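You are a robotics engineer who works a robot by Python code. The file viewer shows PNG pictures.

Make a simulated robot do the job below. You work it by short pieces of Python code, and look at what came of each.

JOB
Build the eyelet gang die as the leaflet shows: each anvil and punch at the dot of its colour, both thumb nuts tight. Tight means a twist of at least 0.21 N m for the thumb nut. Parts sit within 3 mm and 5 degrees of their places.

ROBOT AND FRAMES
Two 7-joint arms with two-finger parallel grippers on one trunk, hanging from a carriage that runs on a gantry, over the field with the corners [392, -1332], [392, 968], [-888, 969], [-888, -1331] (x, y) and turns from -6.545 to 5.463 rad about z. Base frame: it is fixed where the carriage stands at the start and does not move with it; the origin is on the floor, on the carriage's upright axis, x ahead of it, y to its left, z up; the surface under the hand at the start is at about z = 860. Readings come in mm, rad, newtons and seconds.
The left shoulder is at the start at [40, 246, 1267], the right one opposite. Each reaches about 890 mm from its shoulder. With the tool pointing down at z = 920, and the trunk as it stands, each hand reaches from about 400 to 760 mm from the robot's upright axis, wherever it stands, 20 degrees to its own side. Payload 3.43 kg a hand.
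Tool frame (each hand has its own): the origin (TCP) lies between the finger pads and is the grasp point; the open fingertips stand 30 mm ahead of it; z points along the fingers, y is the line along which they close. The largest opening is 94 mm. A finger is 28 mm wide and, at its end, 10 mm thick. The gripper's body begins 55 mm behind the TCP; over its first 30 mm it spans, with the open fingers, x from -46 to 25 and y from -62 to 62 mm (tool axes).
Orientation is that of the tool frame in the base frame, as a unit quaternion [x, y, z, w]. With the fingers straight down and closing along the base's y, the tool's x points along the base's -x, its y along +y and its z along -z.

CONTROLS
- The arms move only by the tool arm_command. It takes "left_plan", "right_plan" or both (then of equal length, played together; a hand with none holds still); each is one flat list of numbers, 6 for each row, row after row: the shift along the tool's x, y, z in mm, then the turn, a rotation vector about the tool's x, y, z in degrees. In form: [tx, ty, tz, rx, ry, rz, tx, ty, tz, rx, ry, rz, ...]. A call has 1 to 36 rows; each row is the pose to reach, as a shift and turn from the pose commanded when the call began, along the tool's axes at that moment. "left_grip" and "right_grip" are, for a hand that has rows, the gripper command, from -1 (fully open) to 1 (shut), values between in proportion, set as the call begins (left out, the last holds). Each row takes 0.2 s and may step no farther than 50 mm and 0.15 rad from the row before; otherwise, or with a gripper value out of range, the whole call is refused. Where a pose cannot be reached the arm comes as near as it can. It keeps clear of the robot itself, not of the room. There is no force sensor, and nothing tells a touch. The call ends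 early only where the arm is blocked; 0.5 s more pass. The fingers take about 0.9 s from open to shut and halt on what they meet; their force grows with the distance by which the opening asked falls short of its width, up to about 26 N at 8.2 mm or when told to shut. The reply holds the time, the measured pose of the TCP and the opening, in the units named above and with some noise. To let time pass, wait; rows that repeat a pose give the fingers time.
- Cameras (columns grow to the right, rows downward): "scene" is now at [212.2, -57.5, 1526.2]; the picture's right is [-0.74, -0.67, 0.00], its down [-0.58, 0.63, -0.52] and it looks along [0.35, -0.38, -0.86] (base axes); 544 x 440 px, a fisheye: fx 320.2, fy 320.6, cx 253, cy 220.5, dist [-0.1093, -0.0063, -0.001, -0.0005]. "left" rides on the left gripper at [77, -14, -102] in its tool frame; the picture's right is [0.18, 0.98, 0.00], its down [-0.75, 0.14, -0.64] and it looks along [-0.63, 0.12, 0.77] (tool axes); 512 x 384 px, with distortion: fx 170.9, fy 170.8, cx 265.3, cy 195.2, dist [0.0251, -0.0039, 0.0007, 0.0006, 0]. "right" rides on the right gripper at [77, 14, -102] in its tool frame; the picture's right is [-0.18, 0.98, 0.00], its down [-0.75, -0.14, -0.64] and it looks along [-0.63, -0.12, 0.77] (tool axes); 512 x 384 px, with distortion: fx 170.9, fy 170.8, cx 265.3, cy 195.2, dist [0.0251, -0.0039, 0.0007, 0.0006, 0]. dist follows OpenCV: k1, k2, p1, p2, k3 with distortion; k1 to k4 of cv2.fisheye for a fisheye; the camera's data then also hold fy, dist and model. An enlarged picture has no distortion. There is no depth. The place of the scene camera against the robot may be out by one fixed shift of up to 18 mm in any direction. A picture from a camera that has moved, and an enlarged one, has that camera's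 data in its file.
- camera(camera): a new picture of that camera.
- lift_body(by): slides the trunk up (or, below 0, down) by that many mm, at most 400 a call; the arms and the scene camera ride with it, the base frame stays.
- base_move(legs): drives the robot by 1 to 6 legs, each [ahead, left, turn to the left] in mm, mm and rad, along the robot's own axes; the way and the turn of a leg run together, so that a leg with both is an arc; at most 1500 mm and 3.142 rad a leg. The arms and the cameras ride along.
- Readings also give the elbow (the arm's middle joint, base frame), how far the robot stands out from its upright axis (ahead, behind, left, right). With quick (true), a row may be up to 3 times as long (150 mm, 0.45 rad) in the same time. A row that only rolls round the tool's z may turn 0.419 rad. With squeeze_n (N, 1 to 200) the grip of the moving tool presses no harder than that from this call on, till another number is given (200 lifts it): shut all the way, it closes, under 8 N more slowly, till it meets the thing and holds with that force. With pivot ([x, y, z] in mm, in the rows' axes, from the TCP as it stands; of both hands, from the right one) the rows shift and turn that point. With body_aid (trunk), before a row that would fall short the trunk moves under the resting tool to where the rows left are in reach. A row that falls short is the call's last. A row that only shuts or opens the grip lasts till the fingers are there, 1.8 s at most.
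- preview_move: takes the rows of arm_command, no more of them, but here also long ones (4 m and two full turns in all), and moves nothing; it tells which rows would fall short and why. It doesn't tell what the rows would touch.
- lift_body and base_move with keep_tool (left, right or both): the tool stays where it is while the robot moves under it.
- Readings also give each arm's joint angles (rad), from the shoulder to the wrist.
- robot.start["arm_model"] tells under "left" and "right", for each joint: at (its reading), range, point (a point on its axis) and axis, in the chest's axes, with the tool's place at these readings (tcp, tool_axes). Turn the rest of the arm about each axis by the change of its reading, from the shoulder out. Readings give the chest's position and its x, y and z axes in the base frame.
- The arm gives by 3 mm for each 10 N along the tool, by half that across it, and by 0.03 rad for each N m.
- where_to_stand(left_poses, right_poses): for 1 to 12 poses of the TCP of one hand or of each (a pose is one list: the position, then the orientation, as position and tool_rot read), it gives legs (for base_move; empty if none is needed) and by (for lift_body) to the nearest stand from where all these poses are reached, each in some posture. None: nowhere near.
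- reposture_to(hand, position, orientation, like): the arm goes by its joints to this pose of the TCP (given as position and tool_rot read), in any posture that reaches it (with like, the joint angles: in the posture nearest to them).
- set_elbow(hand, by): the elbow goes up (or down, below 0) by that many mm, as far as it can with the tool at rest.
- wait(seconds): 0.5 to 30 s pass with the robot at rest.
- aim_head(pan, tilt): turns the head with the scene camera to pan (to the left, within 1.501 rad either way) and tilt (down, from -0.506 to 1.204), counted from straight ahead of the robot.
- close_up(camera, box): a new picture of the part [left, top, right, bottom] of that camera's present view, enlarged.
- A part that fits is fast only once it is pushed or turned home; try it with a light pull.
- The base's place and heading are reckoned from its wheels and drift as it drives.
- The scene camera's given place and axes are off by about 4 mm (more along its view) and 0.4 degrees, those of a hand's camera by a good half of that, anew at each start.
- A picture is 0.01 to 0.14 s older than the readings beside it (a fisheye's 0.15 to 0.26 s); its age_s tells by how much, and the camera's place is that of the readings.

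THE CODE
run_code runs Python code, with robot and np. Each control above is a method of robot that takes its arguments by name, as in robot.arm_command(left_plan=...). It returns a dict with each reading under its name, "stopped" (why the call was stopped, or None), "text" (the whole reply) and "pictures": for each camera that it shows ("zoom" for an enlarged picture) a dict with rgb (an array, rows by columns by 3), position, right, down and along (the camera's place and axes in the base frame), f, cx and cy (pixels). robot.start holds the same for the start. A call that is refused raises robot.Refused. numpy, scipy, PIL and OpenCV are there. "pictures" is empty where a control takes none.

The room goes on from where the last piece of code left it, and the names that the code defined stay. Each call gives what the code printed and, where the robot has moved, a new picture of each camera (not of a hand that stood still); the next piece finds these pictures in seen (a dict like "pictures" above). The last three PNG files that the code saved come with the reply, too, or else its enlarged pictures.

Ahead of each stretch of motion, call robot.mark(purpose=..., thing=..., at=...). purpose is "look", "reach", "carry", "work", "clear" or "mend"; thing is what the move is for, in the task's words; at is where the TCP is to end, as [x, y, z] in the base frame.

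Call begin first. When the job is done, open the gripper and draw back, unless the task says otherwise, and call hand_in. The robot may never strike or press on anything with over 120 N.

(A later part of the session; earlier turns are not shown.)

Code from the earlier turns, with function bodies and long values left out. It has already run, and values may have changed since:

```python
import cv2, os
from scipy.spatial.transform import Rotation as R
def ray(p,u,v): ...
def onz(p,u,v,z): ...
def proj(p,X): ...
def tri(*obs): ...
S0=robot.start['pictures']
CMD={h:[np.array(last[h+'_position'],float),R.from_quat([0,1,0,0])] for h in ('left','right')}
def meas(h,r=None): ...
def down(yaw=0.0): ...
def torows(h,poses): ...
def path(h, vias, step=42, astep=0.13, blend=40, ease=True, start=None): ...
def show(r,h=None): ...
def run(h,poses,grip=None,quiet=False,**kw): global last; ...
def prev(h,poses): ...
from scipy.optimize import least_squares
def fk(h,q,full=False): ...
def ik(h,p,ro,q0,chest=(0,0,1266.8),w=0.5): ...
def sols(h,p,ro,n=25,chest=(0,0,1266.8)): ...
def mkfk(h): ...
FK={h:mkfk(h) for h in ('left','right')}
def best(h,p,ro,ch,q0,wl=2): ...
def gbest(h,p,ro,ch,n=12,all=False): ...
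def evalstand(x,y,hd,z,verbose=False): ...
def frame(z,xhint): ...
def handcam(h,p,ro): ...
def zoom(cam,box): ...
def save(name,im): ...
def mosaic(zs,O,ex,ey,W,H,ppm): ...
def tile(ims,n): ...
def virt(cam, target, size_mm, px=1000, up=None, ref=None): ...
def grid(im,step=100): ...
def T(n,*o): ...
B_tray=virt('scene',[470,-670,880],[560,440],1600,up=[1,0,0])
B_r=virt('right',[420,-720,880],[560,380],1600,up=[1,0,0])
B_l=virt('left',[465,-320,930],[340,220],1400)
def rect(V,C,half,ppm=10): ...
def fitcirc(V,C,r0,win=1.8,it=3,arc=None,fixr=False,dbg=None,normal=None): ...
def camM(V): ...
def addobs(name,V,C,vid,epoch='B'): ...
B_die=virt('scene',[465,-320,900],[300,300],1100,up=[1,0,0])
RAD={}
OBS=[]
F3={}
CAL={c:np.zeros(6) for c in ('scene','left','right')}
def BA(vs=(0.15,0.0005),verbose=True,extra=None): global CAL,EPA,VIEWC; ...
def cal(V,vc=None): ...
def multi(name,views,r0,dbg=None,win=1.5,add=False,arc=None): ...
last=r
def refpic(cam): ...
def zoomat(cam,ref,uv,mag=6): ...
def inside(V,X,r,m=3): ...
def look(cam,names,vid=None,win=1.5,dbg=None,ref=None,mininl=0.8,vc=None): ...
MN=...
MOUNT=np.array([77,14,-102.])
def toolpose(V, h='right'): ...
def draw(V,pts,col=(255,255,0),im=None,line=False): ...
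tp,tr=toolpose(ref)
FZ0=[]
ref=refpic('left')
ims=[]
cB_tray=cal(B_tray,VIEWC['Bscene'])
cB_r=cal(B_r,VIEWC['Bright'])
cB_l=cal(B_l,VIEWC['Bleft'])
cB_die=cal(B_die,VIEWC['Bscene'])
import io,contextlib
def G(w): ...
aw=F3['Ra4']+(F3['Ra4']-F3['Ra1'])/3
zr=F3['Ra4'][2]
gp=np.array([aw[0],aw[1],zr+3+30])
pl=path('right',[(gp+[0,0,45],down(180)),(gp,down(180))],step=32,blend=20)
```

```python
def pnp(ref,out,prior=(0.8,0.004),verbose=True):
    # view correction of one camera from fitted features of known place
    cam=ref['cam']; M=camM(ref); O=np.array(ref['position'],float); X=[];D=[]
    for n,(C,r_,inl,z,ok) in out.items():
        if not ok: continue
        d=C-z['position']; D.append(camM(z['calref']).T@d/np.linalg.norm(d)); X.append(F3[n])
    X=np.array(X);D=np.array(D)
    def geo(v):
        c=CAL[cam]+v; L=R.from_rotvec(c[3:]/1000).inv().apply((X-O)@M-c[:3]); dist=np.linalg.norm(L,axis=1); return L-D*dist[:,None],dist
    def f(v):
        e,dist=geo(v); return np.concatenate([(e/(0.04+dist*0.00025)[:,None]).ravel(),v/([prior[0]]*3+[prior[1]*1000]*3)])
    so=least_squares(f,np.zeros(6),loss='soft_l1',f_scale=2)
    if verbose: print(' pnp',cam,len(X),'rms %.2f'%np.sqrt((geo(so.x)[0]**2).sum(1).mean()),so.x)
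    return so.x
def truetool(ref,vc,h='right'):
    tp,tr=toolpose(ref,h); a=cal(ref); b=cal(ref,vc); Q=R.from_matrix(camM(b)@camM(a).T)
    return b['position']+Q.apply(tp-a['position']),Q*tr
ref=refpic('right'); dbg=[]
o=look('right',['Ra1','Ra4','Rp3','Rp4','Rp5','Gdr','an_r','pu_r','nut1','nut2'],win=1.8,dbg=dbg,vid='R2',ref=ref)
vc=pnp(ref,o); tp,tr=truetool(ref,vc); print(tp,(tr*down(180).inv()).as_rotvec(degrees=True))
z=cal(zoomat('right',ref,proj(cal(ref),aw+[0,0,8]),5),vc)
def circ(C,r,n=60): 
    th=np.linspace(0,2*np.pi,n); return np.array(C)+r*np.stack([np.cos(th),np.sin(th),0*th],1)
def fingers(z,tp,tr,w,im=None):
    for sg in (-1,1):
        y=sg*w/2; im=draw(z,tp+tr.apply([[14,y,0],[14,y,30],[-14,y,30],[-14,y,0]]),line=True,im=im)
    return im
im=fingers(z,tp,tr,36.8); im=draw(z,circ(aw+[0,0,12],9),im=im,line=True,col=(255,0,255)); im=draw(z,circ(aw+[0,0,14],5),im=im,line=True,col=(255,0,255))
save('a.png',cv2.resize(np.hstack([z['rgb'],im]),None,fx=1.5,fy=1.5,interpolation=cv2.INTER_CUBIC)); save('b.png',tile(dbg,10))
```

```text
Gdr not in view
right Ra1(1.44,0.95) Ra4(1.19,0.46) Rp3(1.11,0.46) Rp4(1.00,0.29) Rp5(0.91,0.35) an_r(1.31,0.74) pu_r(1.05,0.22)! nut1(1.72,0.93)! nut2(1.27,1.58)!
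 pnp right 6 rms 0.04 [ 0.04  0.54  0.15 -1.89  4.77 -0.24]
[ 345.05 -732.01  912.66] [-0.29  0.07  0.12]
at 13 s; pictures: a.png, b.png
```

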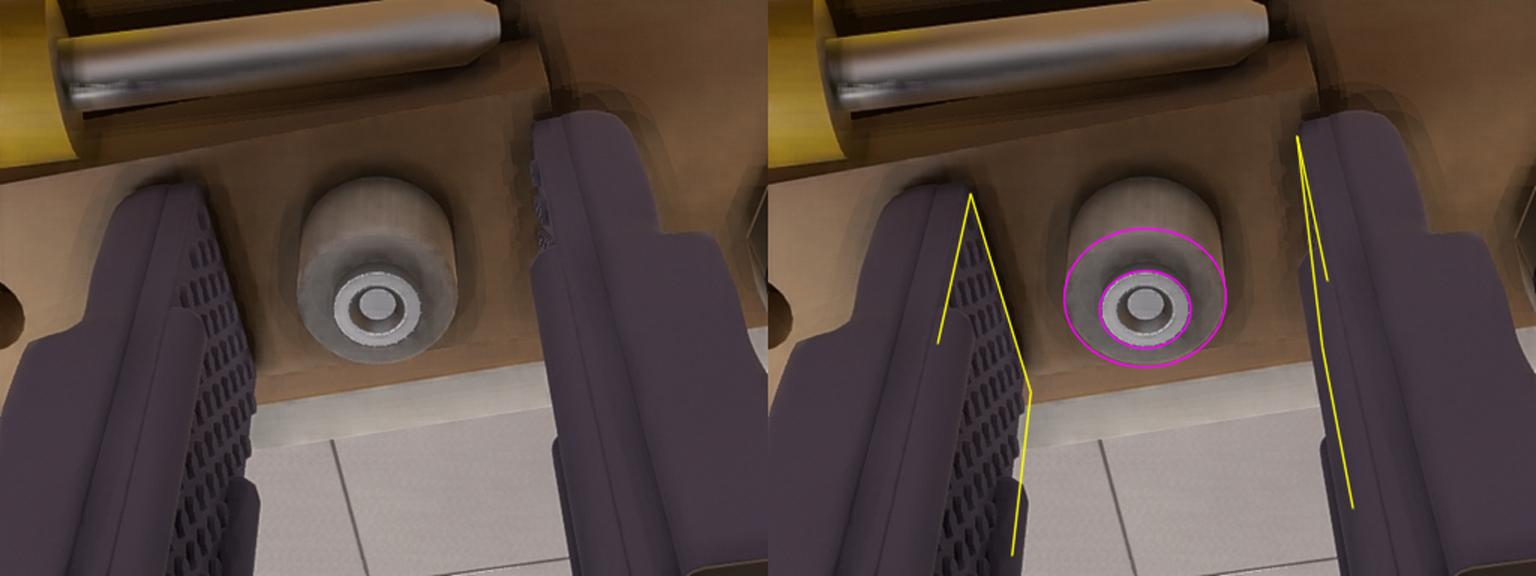

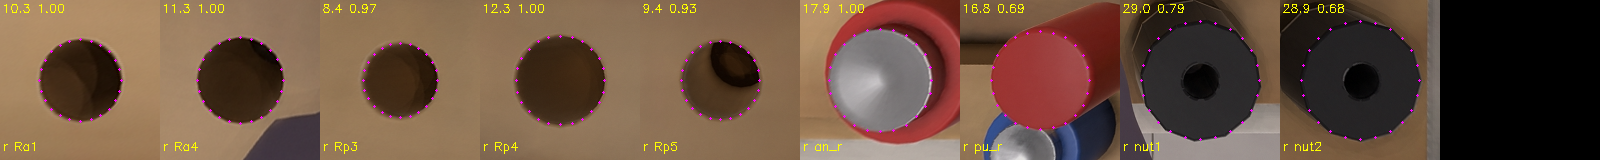

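```python
gp=gp+[1.0,0.5,0]
r=run('right',[(gp,down(180))]*3,grip=1)
F3['an_w']=aw+[0,0,14]; RAD['an_w']=4.9
ref=refpic('right'); dbg=[]
o=look('right',['Ra1','Ra4','Rp3','Rp4','Rp5','an_r'],win=1.8,dbg=dbg,vid='R3',ref=ref)
vc=pnp(ref,o); tp,tr=truetool(ref,vc); print(tp,(tr*down(180).inv()).as_rotvec(degrees=True))
o2=look('right',['an_w'],win=0.8,dbg=dbg,ref=ref,vc=vc)
z=o2['an_w'][3]; C=o2['an_w'][0]; print(C,o2['an_w'][1],'in tool',tr.inv().apply(C-tp))
im=fingers(z,tp,tr,r['right_width']); im=draw(z,circ(C-[0,0,2],9),im=im,line=True,col=(255,0,255)); im=draw(z,circ(C,o2['an_w'][1]),im=im,line=True,col=(255,0,255))
save('a.png',cv2.resize(np.hstack([z['rgb'],im]),None,fx=1.5,fy=1.5,interpolation=cv2.INTER_CUBIC)); save('b.png',tile(dbg,10))
```

```text
right pos [ 347.5 -731.8  911.6] err [-0.51 -0.9  -0.91] roterr [-0.11, 0.0, 0.0] w 16.4 j [1.885, 1.325, -2.234, 2.114, -1.223, -0.119, -0.833]
t 13.7 stopped None chest [-1.6, -333.1, 1264.5]
right Ra1(0.96,-0.65)! Ra4(0.94,-1.08) Rp3(0.56,-1.80) Rp4(0.37,-1.34) Rp5(0.21,-0.85) an_r(1.55,-2.20)
 pnp right 5 rms 0.05 [-0.67  0.59 -0.76 -1.53  1.81 -3.91]
[ 346.02 -731.12  912.64] [-0.09  0.    0.15]
right an_w(0.05,0.49)
[ 347.07 -730.91  893.47] 4.820499848623913 in tool [ 1.05 -0.23 19.17]
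at 14 s; pictures: scene, right, a.png, b.png
```

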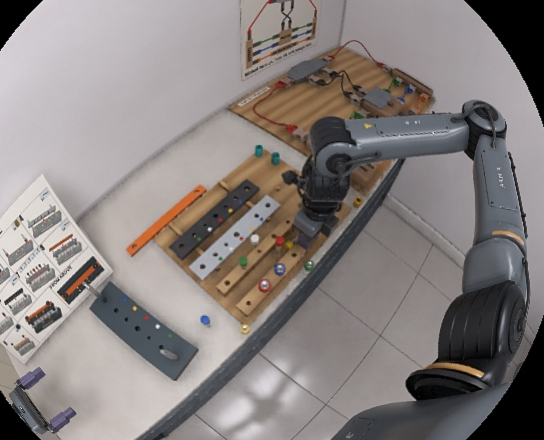

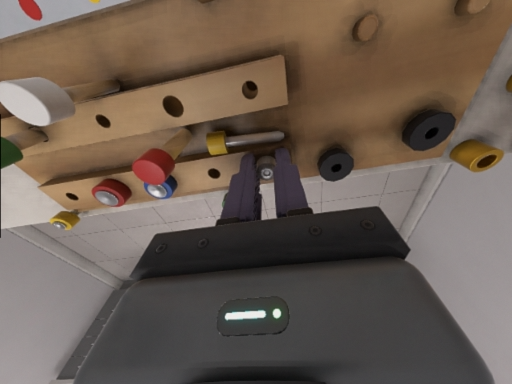

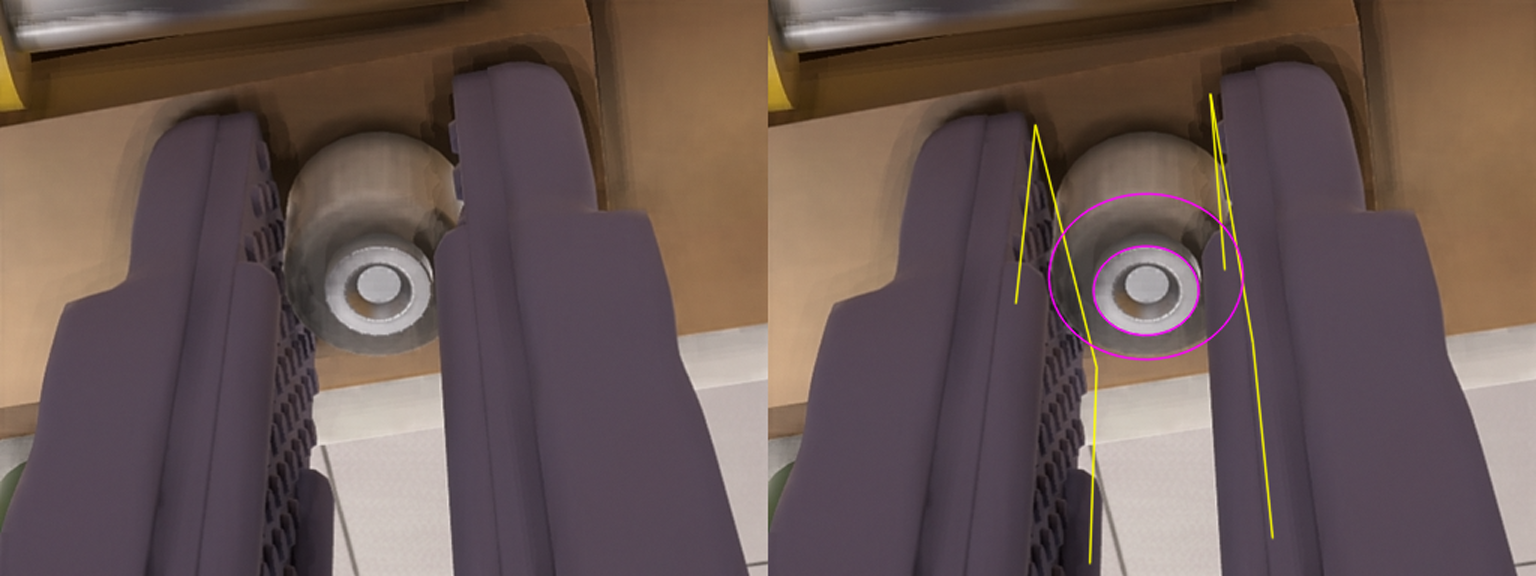

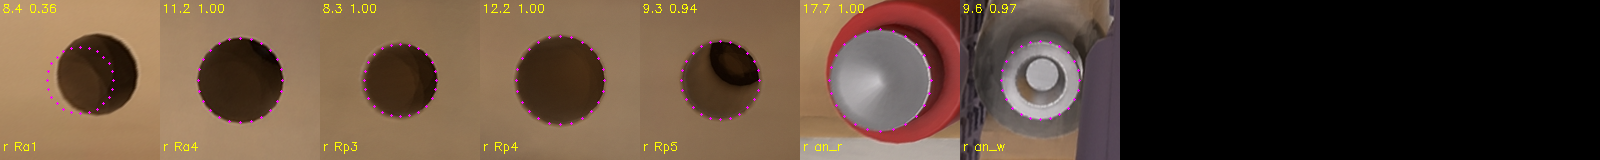

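```python
u_,_,vt_=np.linalg.svd(MN['right']); MNR=u_@vt_
def campose(p,ro): return np.array(p)+ro.apply(MOUNT),ro.as_matrix()@MNR
for vid,p in (('R1',[360,-728,1050.]),('R2',gp-[1,0.5,0]),('R3',gp)):
    o_,M_=campose(p,down(180))
    for ob in OBS:
        if ob['vid']==vid: ob['o']=o_; ob['M']=M_
dcam=camM(z['calref']).T@(C-z['position'])      # cap centre in the camera's own frame
axcam=camM(z['calref']).T@np.array([0,0,1.])
so=BA(vs=(0.5,0.002))
def setpose(p):
    if p['cam']=='right':
        p['given']={k:p[k] for k in ('position','right','down','along')}
        o_,M_=campose(*CMD['right']); p['position']=o_; p['right'],p['down'],p['along']=M_.T
    return p
def refpic(cam):
    p=robot.camera(camera=cam)['pictures'][cam]; p['cam']=cam; return setpose(p)
_zoom0=zoom
def zoom(cam,box):
    z=_zoom0(cam,box); z['cam']=cam; return setpose(z)
def cam2tool(v,point=True):
    c=CAL['right']; w=R.from_rotvec(c[3:]/1000).apply(v)
    return MNR@(w+c[:3])+MOUNT if point else MNR@w
HELD=dict(top=cam2tool(dcam),ax=cam2tool(axcam,False),r=o2['an_w'][1]); print(HELD)
DIEYAW=np.degrees(np.arctan2(*(F3['Dhb']-F3['Dhg'])[[1,0]])); print(DIEYAW,F3['Dhw'],F3['Ra4'])
def tcp_for(top,ro): return np.array(top)-ro.apply(HELD['top'])
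ro=down(180+DIEYAW); hov=tcp_for(F3['Dhw']+[0,0,24+3],ro); print(hov)
p0=CMD['right'][0]
robot.mark(purpose='carry',thing='white anvil',at=(hov-[0,0,13]).tolist())
pl=path('right',[(p0+[0,0,14],down(180))],step=8,ease=False)
pl+=path('right',[(np.r_[p0[:2],1000],down(180)),(np.r_[hov[:2],1000],ro),(hov,ro)],start=pl[-1],blend=40)
print(len(pl),robot.preview_move(right_plan=torows('right',pl))['text'])
```

```text
scene [-0.64 -5.25  7.66  2.92  0.66 -3.2 ] +- [1.14 1.36 2.   1.79 1.97 2.39]
left [ 0.73 -0.17 -1.33  0.09  0.44 -1.44] +- [1.7  1.7  1.85 1.91 2.1  2.44]
right [-0.4   0.06  1.68 -1.2  -3.19  1.09] +- [0.37 1.24 1.45 1.38 1.8  1.95]
epoch A [ 0.15  0.8  -1.35] cost 21.8 n 165
Aright 12 rms 0.03 [ 0.05 -0.22  0.36  0.69  0.09 -0.2 ]
Ascene 27 rms 0.04 [ 0.08 -0.02 -0.06  0.58  0.49  0.46]
Bleft 20 rms 0.07 [ 0.03 -0.01 -0.05  0.02  0.11 -0.36]
Bright 29 rms 0.06 [-0.06  0.14 -0.22 -1.3  -0.13 -2.11]
Bscene 53 rms 0.03 [-0.08  0.01  0.07 -0.34 -0.44 -0.72]
R1 13 rms 0.05 [ 0.42 -0.04 -0.32 -0.57 -8.66  3.94]
R2 6 rms 0.03 [-0.14  0.02  0.13  0.54  2.65  0.94]
R3 5 rms 0.02 [-0.27  0.1   0.11  0.29  0.73 -1.47]
{'top': array([-0.01,  0.04, 19.19]), 'ax': array([ 0.,  0., -1.]), 'r': np.float64(4.820499848623913)}
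10.039156033465687 [ 443.01 -325.92  881.55] [ 347.93 -681.33  879.4 ]
[ 443.01 -325.88  927.74]
17 every row is in reach
at 14 s; pictures: scene
```

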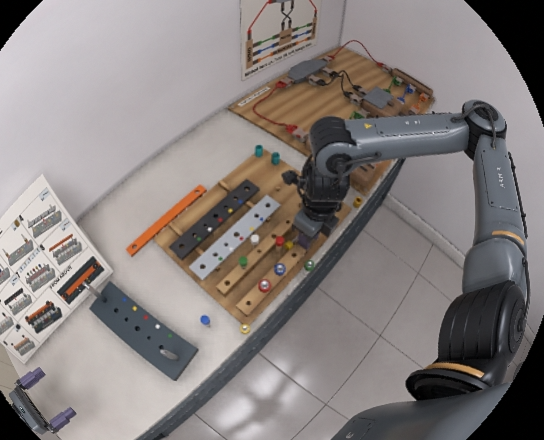

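```python
r=run('right',pl)
def heldfit(ref,vc,dbg=None,win=0.8):
    tp,tr=truetool(ref,vc); X=tp+tr.apply(HELD['top'])
    z=cal(zoomat('right',ref,proj(cal(ref,vc),X),5),vc)
    C,r_,inl=fitcirc(z,X,HELD['r'],win=win,dbg=dbg)
    print(' tool',tp,'dev',tp-CMD['right'][0],'tilt',(tr*CMD['right'][1].inv()).as_rotvec(degrees=True),'| held top',C,'shift in hand',C-X,'r',round(r_,3),'vs',round(HELD['r'],3),inl)
    return C,tr.apply(HELD['ax']),z,tp,tr
ref=refpic('right'); dbg=[]
o=look('right',['Dhr','Dhy','Dhb','Ddg','Ddw','Ddr','Ddy','Ddb'],win=1.8,dbg=dbg,vid='R4',ref=ref)
vc=pnp(ref,o); C,ax,z,tp,tr=heldfit(ref,vc,dbg)
tip=C-24*ax; print('tip',tip,'err',tip-F3['Dhw'])
im=draw(z,circ(F3['Dhw'],RAD['Dhw']),line=True); im=draw(z,circ(tip,4),im=im,line=True,col=(255,0,255))
save('a.png',cv2.resize(np.hstack([z['rgb'],im]),None,fx=1.5,fy=1.5,interpolation=cv2.INTER_CUBIC)); save('b.png',tile(dbg,10))
V=virt('left',[470,-320,950],[300,220],1200); save('c.png',grid(V['rgb']))
```

```text
right pos [ 445.4 -327.9  927.4] err [ 2.39 -2.02 -0.34] roterr [-0.24, 0.09, -0.17] w 16.4 j [1.724, 0.089, -1.997, 1.621, -1.155, 0.134, -0.222]
t 17.6 stopped None chest [-1.0, -332.9, 1264.8]
Dhb not in view
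Ddb not in view
right Dhr(0.54,-0.05)! Dhy(-1.08,1.77)! Ddg(-0.56,-0.72)! Ddw(-0.33,-0.79)! Ddr(-0.06,-0.12)! Ddy(-1.63,2.19)
 pnp right 1 rms 0.01 [ 1.49 -0.73 -0.78  3.91  3.88  2.21]
 tool [ 444.45 -327.89  927.57] dev [ 1.44 -2.01 -0.17] tilt [-0.25 -0.22  0.05] | held top [ 444.94 -328.01  908.38] shift in hand [0.42 0.01 0.  ] r 5.073 vs 4.82 0.7083333333333334
tip [ 445.02 -328.09  884.38] err [ 2.01 -2.17  2.83]
at 18 s; pictures: scene, right, a.png, b.png, c.png
```

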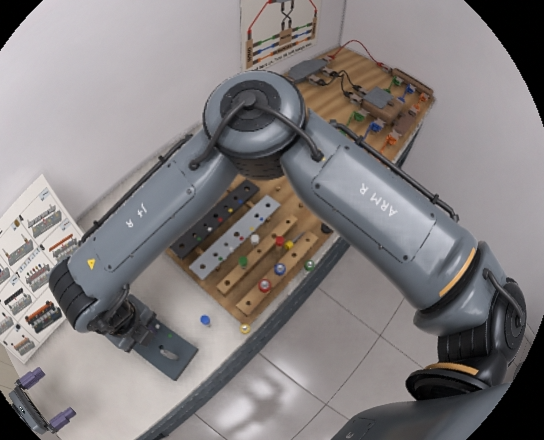

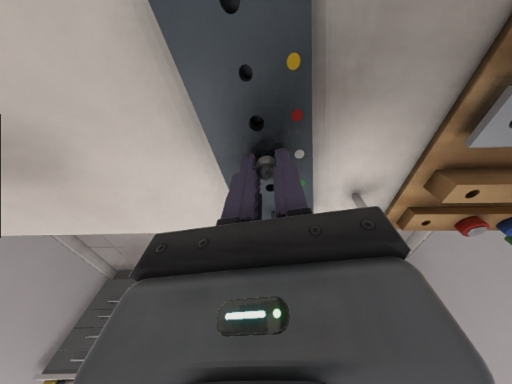

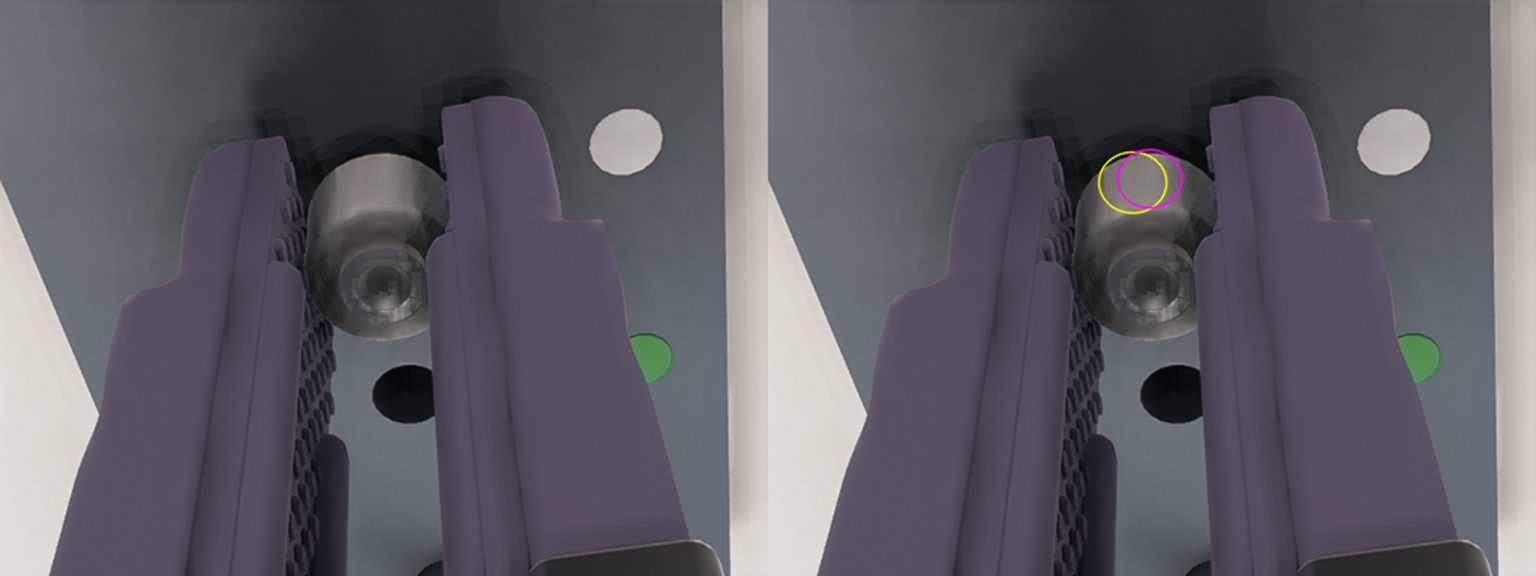

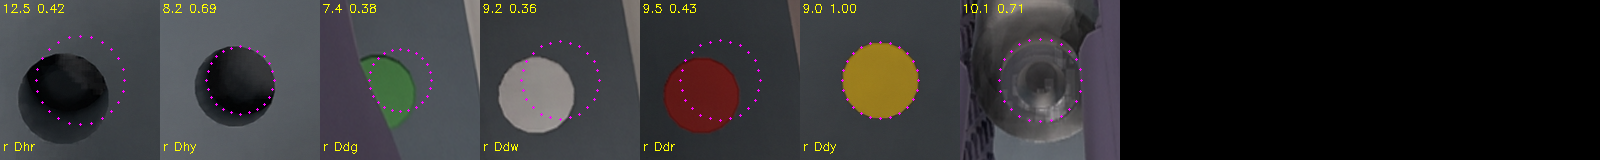

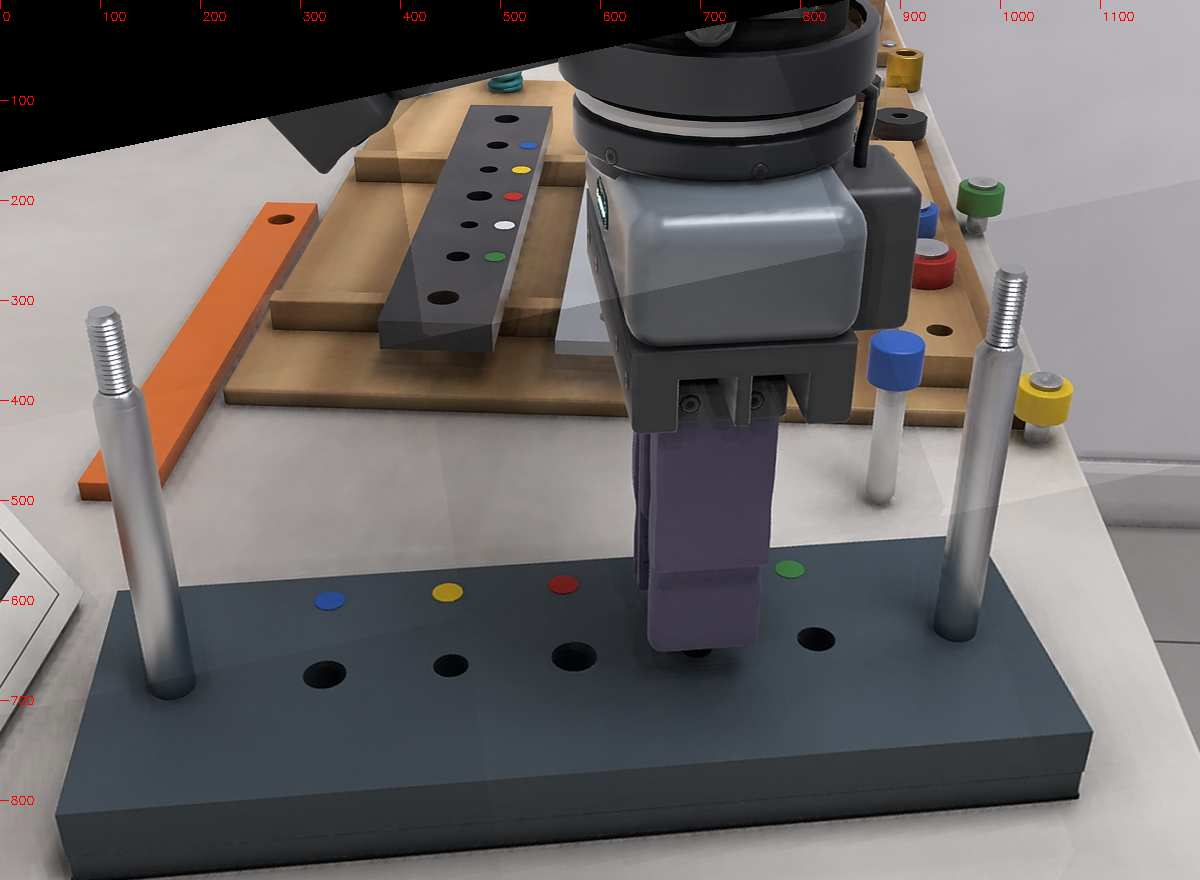

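```python
def coarse(V,C,r0,srch):
    ppm=8; half=r0+srch+1.5; t=np.sqrt(cv2.GaussianBlur(rect(V,C,half,ppm).astype(np.float32),(0,0),1.2)+8); n=t.shape[0]
    gx=cv2.Sobel(t,cv2.CV_32F,1,0); gy=cv2.Sobel(t,cv2.CV_32F,0,1)
    k=int(srch*ppm); acc=np.zeros((2*k+1,2*k+1)); c=n//2
    for a in np.linspace(0,2*np.pi,48,endpoint=False):
        g=np.sqrt(np.linalg.norm(gx*np.cos(a)+gy*np.sin(a),axis=2)); dx=int(round(r0*ppm*np.cos(a))); dy=int(round(r0*ppm*np.sin(a)))
        acc+=g[c+dy-k:c+dy+k+1,c+dx-k:c+dx+k+1]
    iy,ix=np.unravel_index(acc.argmax(),acc.shape)
    return np.array(C,float)+[-(iy-k+c-n/2)/ppm,-(ix-k+c-n/2)/ppm,0]
def look(cam,names,vid=None,srch=4,dbg=None,ref=None,mininl=0.8,vc=None,win=0.7):
    ref=ref or refpic(cam); cr=cal(ref,vc); zs=[]; out={}
    for n in names:
        X=F3[n]; r0=RAD[n]
        if (X-cr['position'])@cr['along']<20 or not inside(cr,X,r0,0): print(n,'not in view'); continue
        z=next((z for z in zs if inside(z,X,r0+srch*0.6+0.5)),None)
        if z is None:
            px=np.ptp(proj(cr,X+np.array([[1,1,0],[1,-1,0],[-1,1,0],[-1,-1,0]])*(r0+srch+1)),axis=0).max()
            z=cal(zoomat(cam,ref,proj(cr,X),min(6,(250 if cam!='scene' else 380)/px)),vc); zs.append(z)
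        C,r_,inl=fitcirc(z,coarse(z,X,r0,srch) if srch else X,r0,win=win,dbg=dbg)
        if dbg is not None: cv2.putText(dbg[-1],cam[0]+' '+n,(2,150),0,0.4,(255,255,0),1)
        ok=inl>=mininl and abs(r_-r0)<0.3
        out[n]=(C,r_,inl,z,ok)
        if ok and vid: addobs(n,z,C,vid)
    print(cam,' '.join('%s(%.2f,%.2f)%s'%(n,*(o[0]-F3[n])[:2],'' if o[4] else '!') for n,o in out.items()))
    return out
OBS=[ob for ob in OBS if ob['vid']!='R4']
ref=refpic('right'); dbg=[]
o=look('right',['Dhr','Dhy','Ddw','Ddr','Ddy','Rp1','Ra1','Gh1'],dbg=dbg,vid='R4',ref=ref)
vc=pnp(ref,o,prior=(2,0.004)); tp,tr=truetool(ref,vc)
def held_report(ref,vc,tgt,L,rh,rs,hh=(2,14),name='a.png'):
    tp,tr=truetool(ref,vc); top=tp+tr.apply(HELD['top']); ax=tr.apply(HELD['ax']); tip=top-L*ax
    print(' dev',tp-CMD['right'][0],'tilt',(tr*CMD['right'][1].inv()).as_rotvec(degrees=True),'top err',top-tgt,'tip err',tip-tgt)
    z=cal(zoomat('right',ref,proj(cal(ref,vc),top-ax*L*0.35),5 if L<30 else 4),vc)
    im=draw(z,circ(top-ax*hh[0],rh),line=True,col=(0,255,255)); im=draw(z,circ(top-ax*hh[1],rh),im=im,line=True,col=(0,255,255))
    im=draw(z,circ(tgt,rs+0.3),im=im,line=True); im=draw(z,circ(tip,rs),im=im,line=True,col=(255,0,255))
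    save(name,cv2.resize(np.hstack([z['rgb'],im]),None,fx=1.5,fy=1.5,interpolation=cv2.INTER_CUBIC))
    return tip-tgt
err=held_report(ref,vc,F3['Dhw'],24,9,4); save('b.png',tile(dbg,10))
```

```text
Gh1 not in view
right Dhr(-2.05,2.36) Dhy(-1.81,2.46) Ddw(-2.09,2.06) Ddr(-1.84,2.13) Ddy(-1.63,2.19) Rp1(-1.55,1.75) Ra1(-1.30,2.13)
 pnp right 7 rms 0.04 [ 1.81 -2.37 -0.35 -2.59  1.8   3.61]
 dev [ 1.76 -2.07 -1.05] tilt [-0.21  0.15 -0.09] top err [ 1.71 -2.14 25.95] tip err [ 1.64 -2.21  1.95]
at 18 s; pictures: a.png, b.png
```

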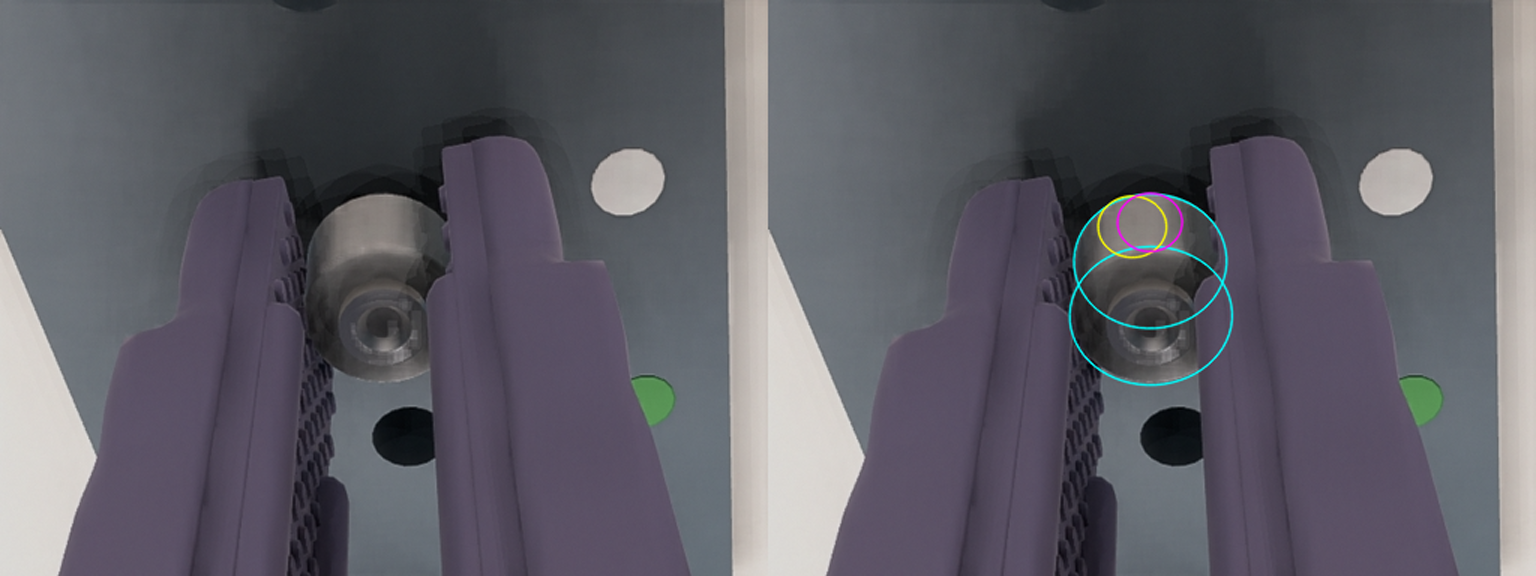

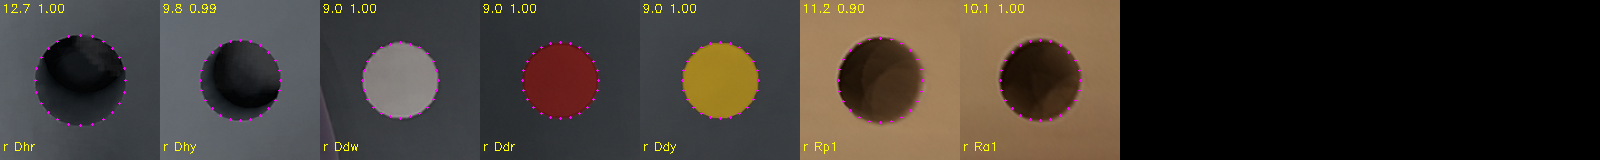

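```python
def corrected(ref,vc,ptool,target,ro_true):
    # commanded pose that brings the tool point ptool to target with the true orientation ro_true
    tp,tr=truetool(ref,vc); pc,rc=CMD['right']
    dR=ro_true*tr.inv(); newtp=np.array(target)-ro_true.apply(ptool)
    return pc+(newtp-tp),dR*rc
def upright(yaw):
    r0=down(yaw); a=r0.apply(HELD['ax']); return R.from_rotvec(np.cross(a,[0,0,1.]))*r0
tipT=HELD['top']-24*HELD['ax']
pc,rc=corrected(ref,vc,tipT,F3['Dhw']+[0,0,0.8],upright(180+DIEYAW))
r=run('right',[(pc,rc)])
ref=refpic('right')
o=look('right',['Dhr','Dhy','Ddw','Ddr','Ddy','Rp1','Ra1'],ref=ref,vc=vc,srch=2)
vc=pnp(ref,o,prior=(2,0.004)); err=held_report(ref,vc,F3['Dhw'],24,9,4)
```

```text
right pos [ 441.9 -325.2  924.4] err [ 0.66 -1.41 -2.19] roterr [-0.12, -0.28, -0.26] w 16.4 j [1.721, 0.087, -1.993, 1.634, -1.152, 0.117, -0.208]
t 18.1 stopped None chest [-1.1, -332.9, 1264.7]
right Dhr(0.42,0.06) Dhy(0.25,0.08) Ddw(0.62,0.15) Ddr(0.51,0.22) Ddy(0.34,0.26) Rp1(1.01,0.74) Ra1(1.20,0.58)
 pnp right 7 rms 0.03 [ 2.02 -1.6  -0.65 -1.57  0.41  4.67]
 dev [ 1.47 -2.11 -0.41] tilt [-0.19  0.09 -0.19] top err [-0.27 -0.03 25.44] tip err [-0.25 -0.02  1.44]
at 18 s; pictures: scene, right, a.png
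```

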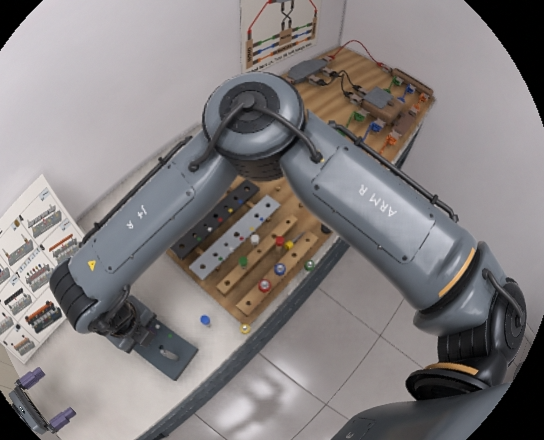

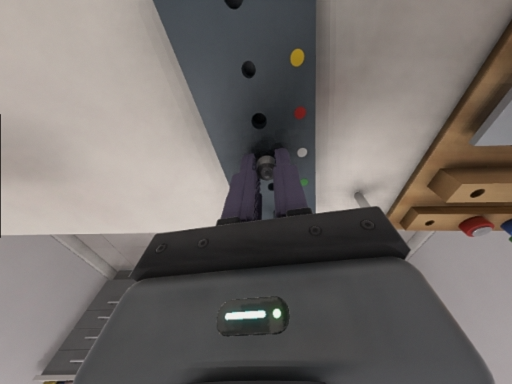

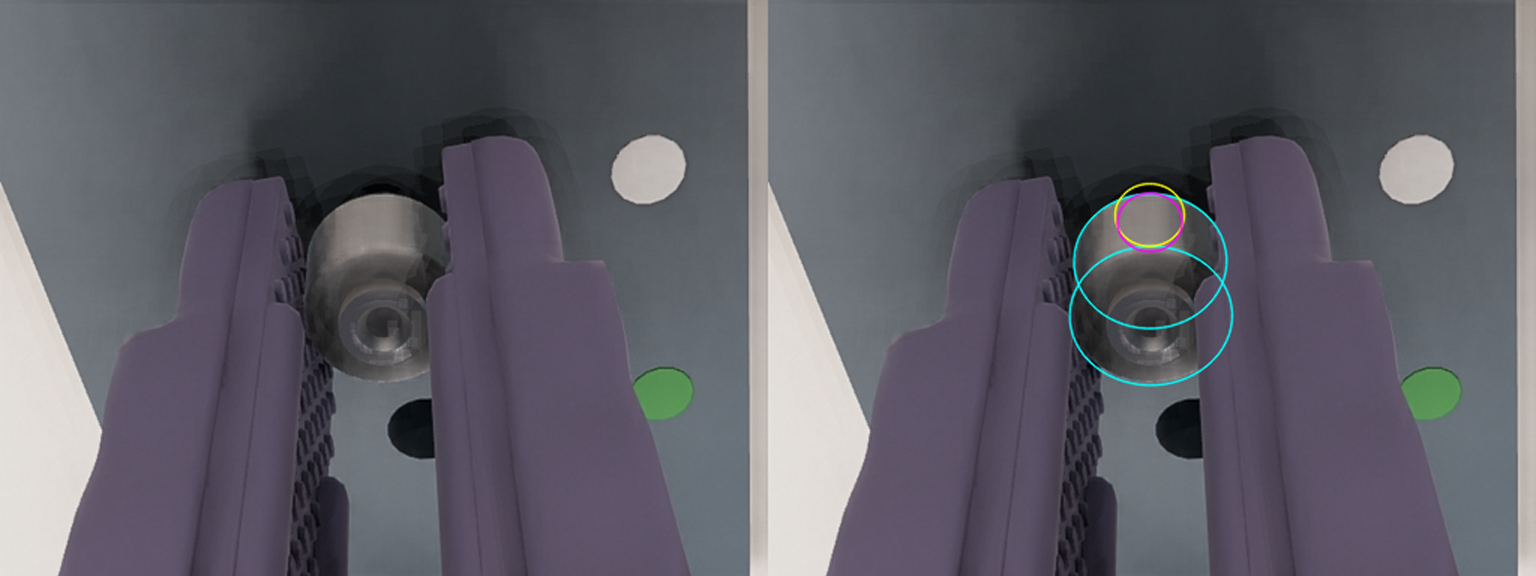

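```python
pc,rc=corrected(ref,vc,tipT,F3['Dhw']+[0,0,1.4],upright(180+DIEYAW))
r=run('right',[(pc-[0,0,d],rc) for d in (2,5,9,12.6)])
ref=refpic('right')
o=look('right',['Dhr','Dhy','Ddw','Ddr','Ddy','Rp1','Ra1'],ref=ref,vc=vc,srch=2)
vc=pnp(ref,o,prior=(2,0.004)); err=held_report(ref,vc,F3['Dhw'],24,9,4)
```

```text
right pos [ 443.2 -325.3  914.9] err [ 1.67 -1.54  0.95] roterr [0.11, -0.09, 0.21] w 16.4 j [1.702, 0.084, -2.007, 1.618, -1.136, 0.108, -0.227]
t 19.1 stopped None chest [-0.8, -333.1, 1264.8]
right Dhr(1.42,-0.77) Dhy(0.80,-1.10) Ddw(1.52,0.09) Ddr(1.07,-0.19) Ddy(0.53,-0.50) Rp1(0.21,1.67) Ra1(0.42,1.76)
 pnp right 7 rms 0.04 [ 1.89  0.74 -2.07  0.65  0.15 -4.37]
 dev [ 0.82 -1.89  2.01] tilt [ 0.15 -0.04  0.2 ] top err [-0.61  0.33 15.21] tip err [-0.55  0.47 -8.79]
at 19 s; pictures: scene, right, a.png
```

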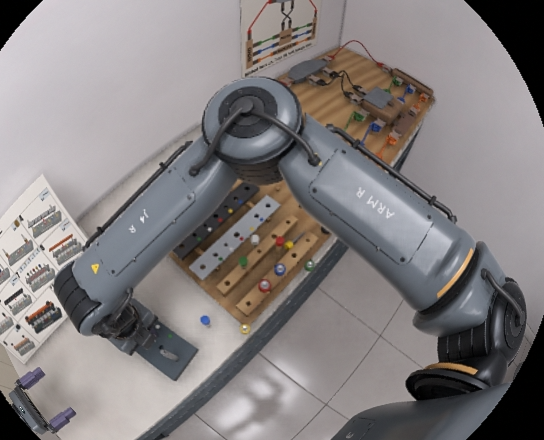

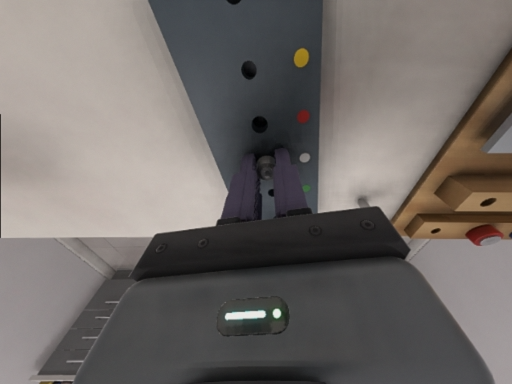

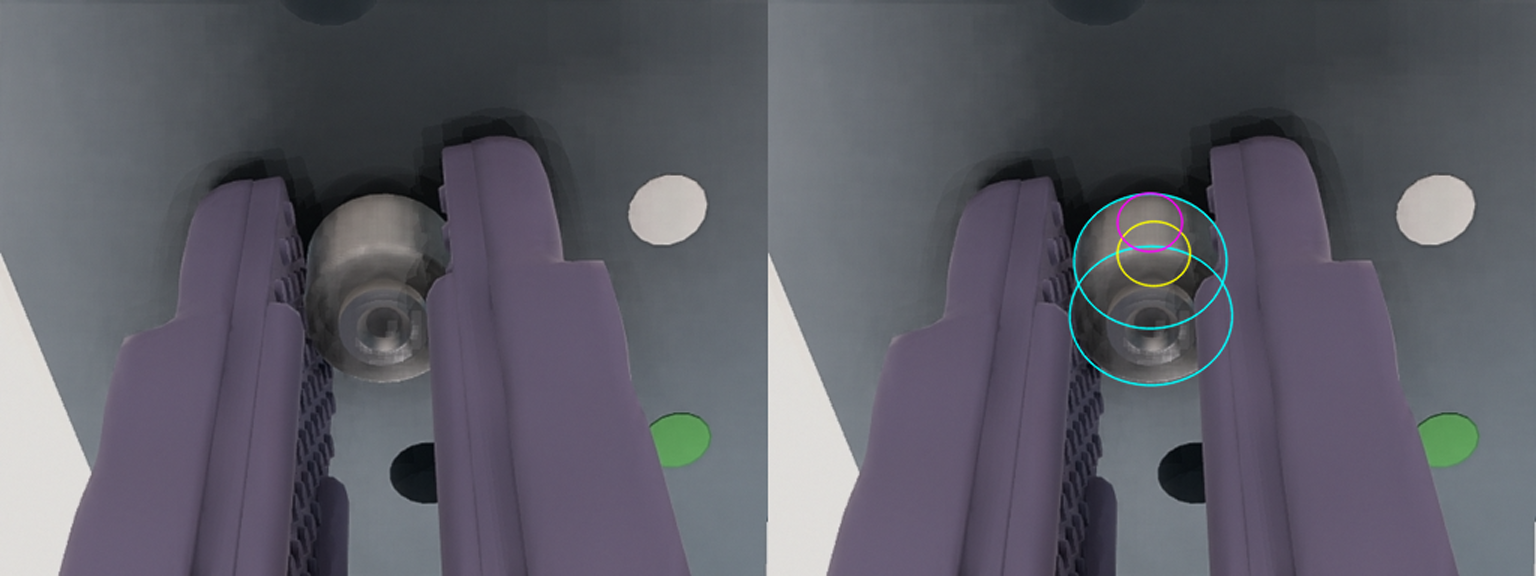

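```python
robot.mark(purpose='work',thing='white anvil',at=(CMD['right'][0]-[0,0,1]).tolist())
pc,rc=CMD['right']; pc=pc+[0.3,-0.2,0]
r=run('right',[(pc-[0,0,d],rc) for d in (2,4)])
ref=refpic('right')
o=look('right',['Dhr','Dhy','Ddw','Ddr','Ddy','Rp1','Ra1'],ref=ref,vc=vc,srch=3)
vc=pnp(ref,o,prior=(3,0.004)); err=held_report(ref,vc,F3['Dhw'],24,9,4)
```

```text
right pos [ 443.3 -325.1  914.8] err [ 1.47 -1.14  4.85] roterr [-0.13, 0.0, 0.21] w 16.4 j [1.7, 0.079, -2.007, 1.613, -1.14, 0.112, -0.229]
t 19.6 stopped None chest [-0.7, -333.3, 1264.9]
right Dhr(1.06,-0.31) Dhy(0.39,-0.44) Ddw(1.69,0.46) Ddr(1.01,0.34) Ddy(0.33,0.18) Rp1(3.17,2.53)! Ra1(3.28,2.95)!
 pnp right 5 rms 0.02 [ 1.23  2.44 -3.98 -0.52  2.53 -1.93]
 dev [ 0.62 -1.55  4.65] tilt [-0.04  0.03  0.18] top err [-0.53  0.4  13.86] tip err [ -0.51   0.47 -10.14]
at 20 s; pictures: scene, a.png
```

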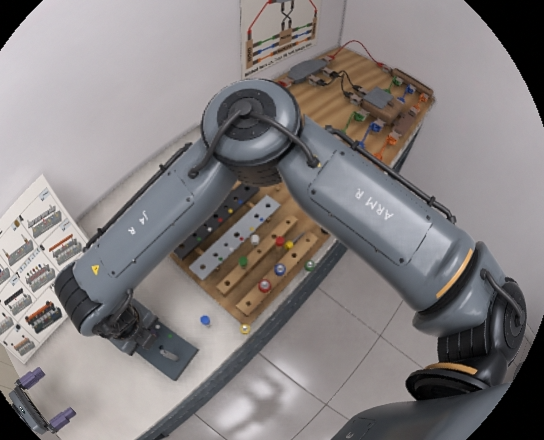

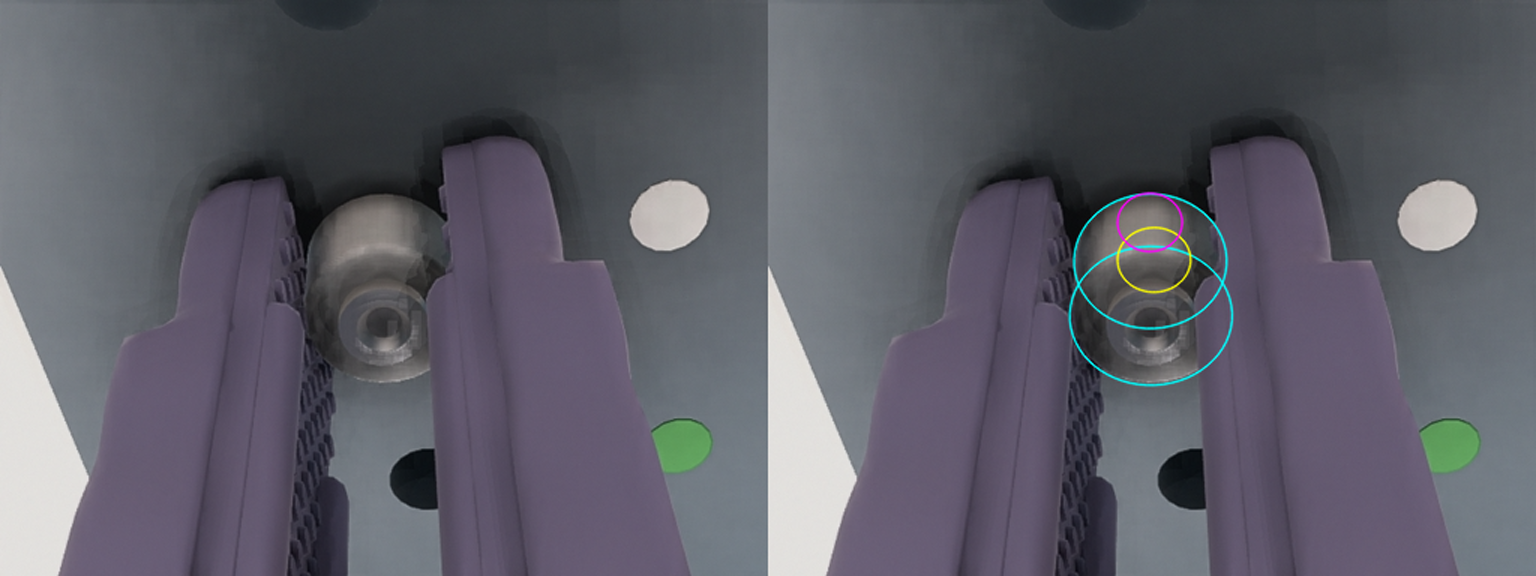

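```python
pc,rc=CMD['right']
r=run('right',[(pc+[0,0,d],rc) for d in (4,6.4)])
ref=refpic('right')
o=look('right',['Dhr','Dhy','Ddw','Ddr','Ddy'],ref=ref,vc=vc*0+[1.5,-1.5,-0.6,0,0,0],srch=3)
vc=pnp(ref,o,prior=(3,0.004)); err=held_report(ref,vc,F3['Dhw'],24,9,4)
```

```text
right pos [ 441.7 -324.   914.3] err [-0.13 -0.04 -2.05] roterr [-0.1, -0.23, 0.21] w 16.4 j [1.703, 0.08, -2.005, 1.618, -1.143, 0.106, -0.222]
t 20.3 stopped None chest [-0.7, -333.2, 1264.5]
right Dhr(0.87,-0.13) Dhy(1.01,-0.19) Ddw(0.65,-0.14) Ddr(0.86,-0.21) Ddy(0.97,-0.30)
 pnp right 5 rms 0.03 [ 1.22 -0.88  0.47  1.03  1.98 -1.74]
 dev [ 0.47 -1.46 -1.01] tilt [-0.02 -0.06  0.15] top err [-0.65  0.5  14.6 ] tip err [-0.58  0.57 -9.4 ]
at 20 s; pictures: scene, a.png
```

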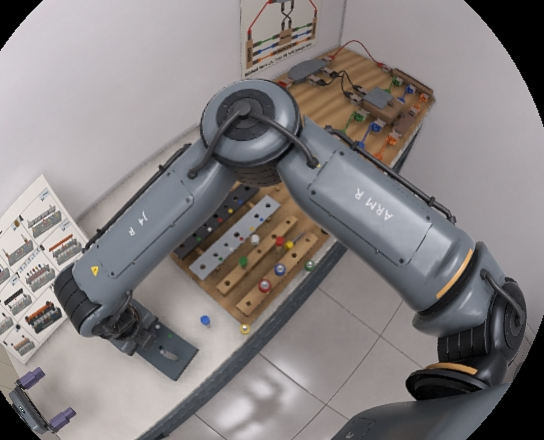

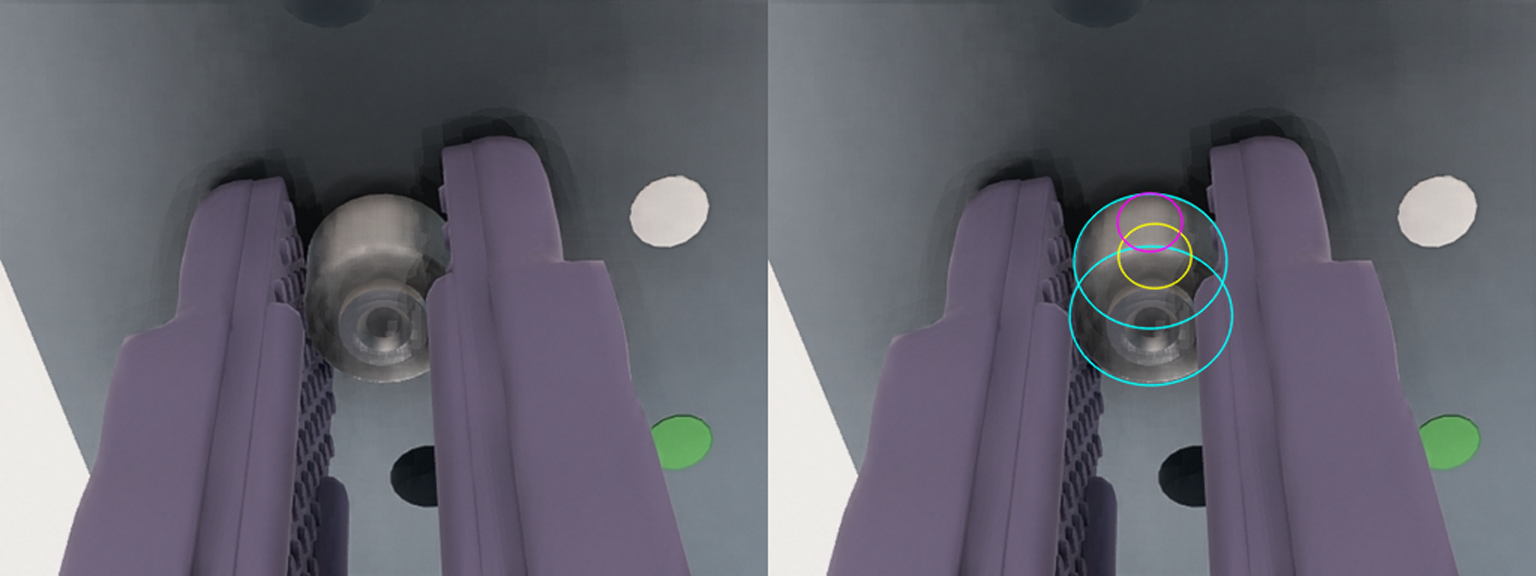

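```python
pc,rc=CMD['right']
r=run('right',[(pc+[0,0,2.0],rc)])
ref=refpic('right')
o=look('right',['Dhr','Dhy','Ddw','Ddr','Ddy'],ref=ref,vc=vc,srch=3)
vc=pnp(ref,o,prior=(3,0.004)); err=held_report(ref,vc,F3['Dhw'],24,9,4)
```

```text
right pos [ 441.8 -325.7  917.3] err [-0.03 -1.74 -1.05] roterr [-0.1, -0.23, 0.1] w 16.4 j [1.707, 0.082, -2.002, 1.621, -1.145, 0.108, -0.22]
t 20.8 stopped None chest [-0.7, -333.2, 1264.7]
right Dhr(0.03,0.03) Dhy(-0.02,-0.02) Ddw(0.09,0.11) Ddr(0.08,0.09) Ddy(0.01,0.05)
 pnp right 5 rms 0.03 [ 1.2  -0.8   0.26  0.64  2.23 -1.54]
 dev [ 0.51 -1.47 -0.76] tilt [-0.04 -0.04  0.15] top err [-0.62  0.48 16.84] tip err [-0.57  0.54 -7.16]
at 21 s; pictures: scene, a.png
```

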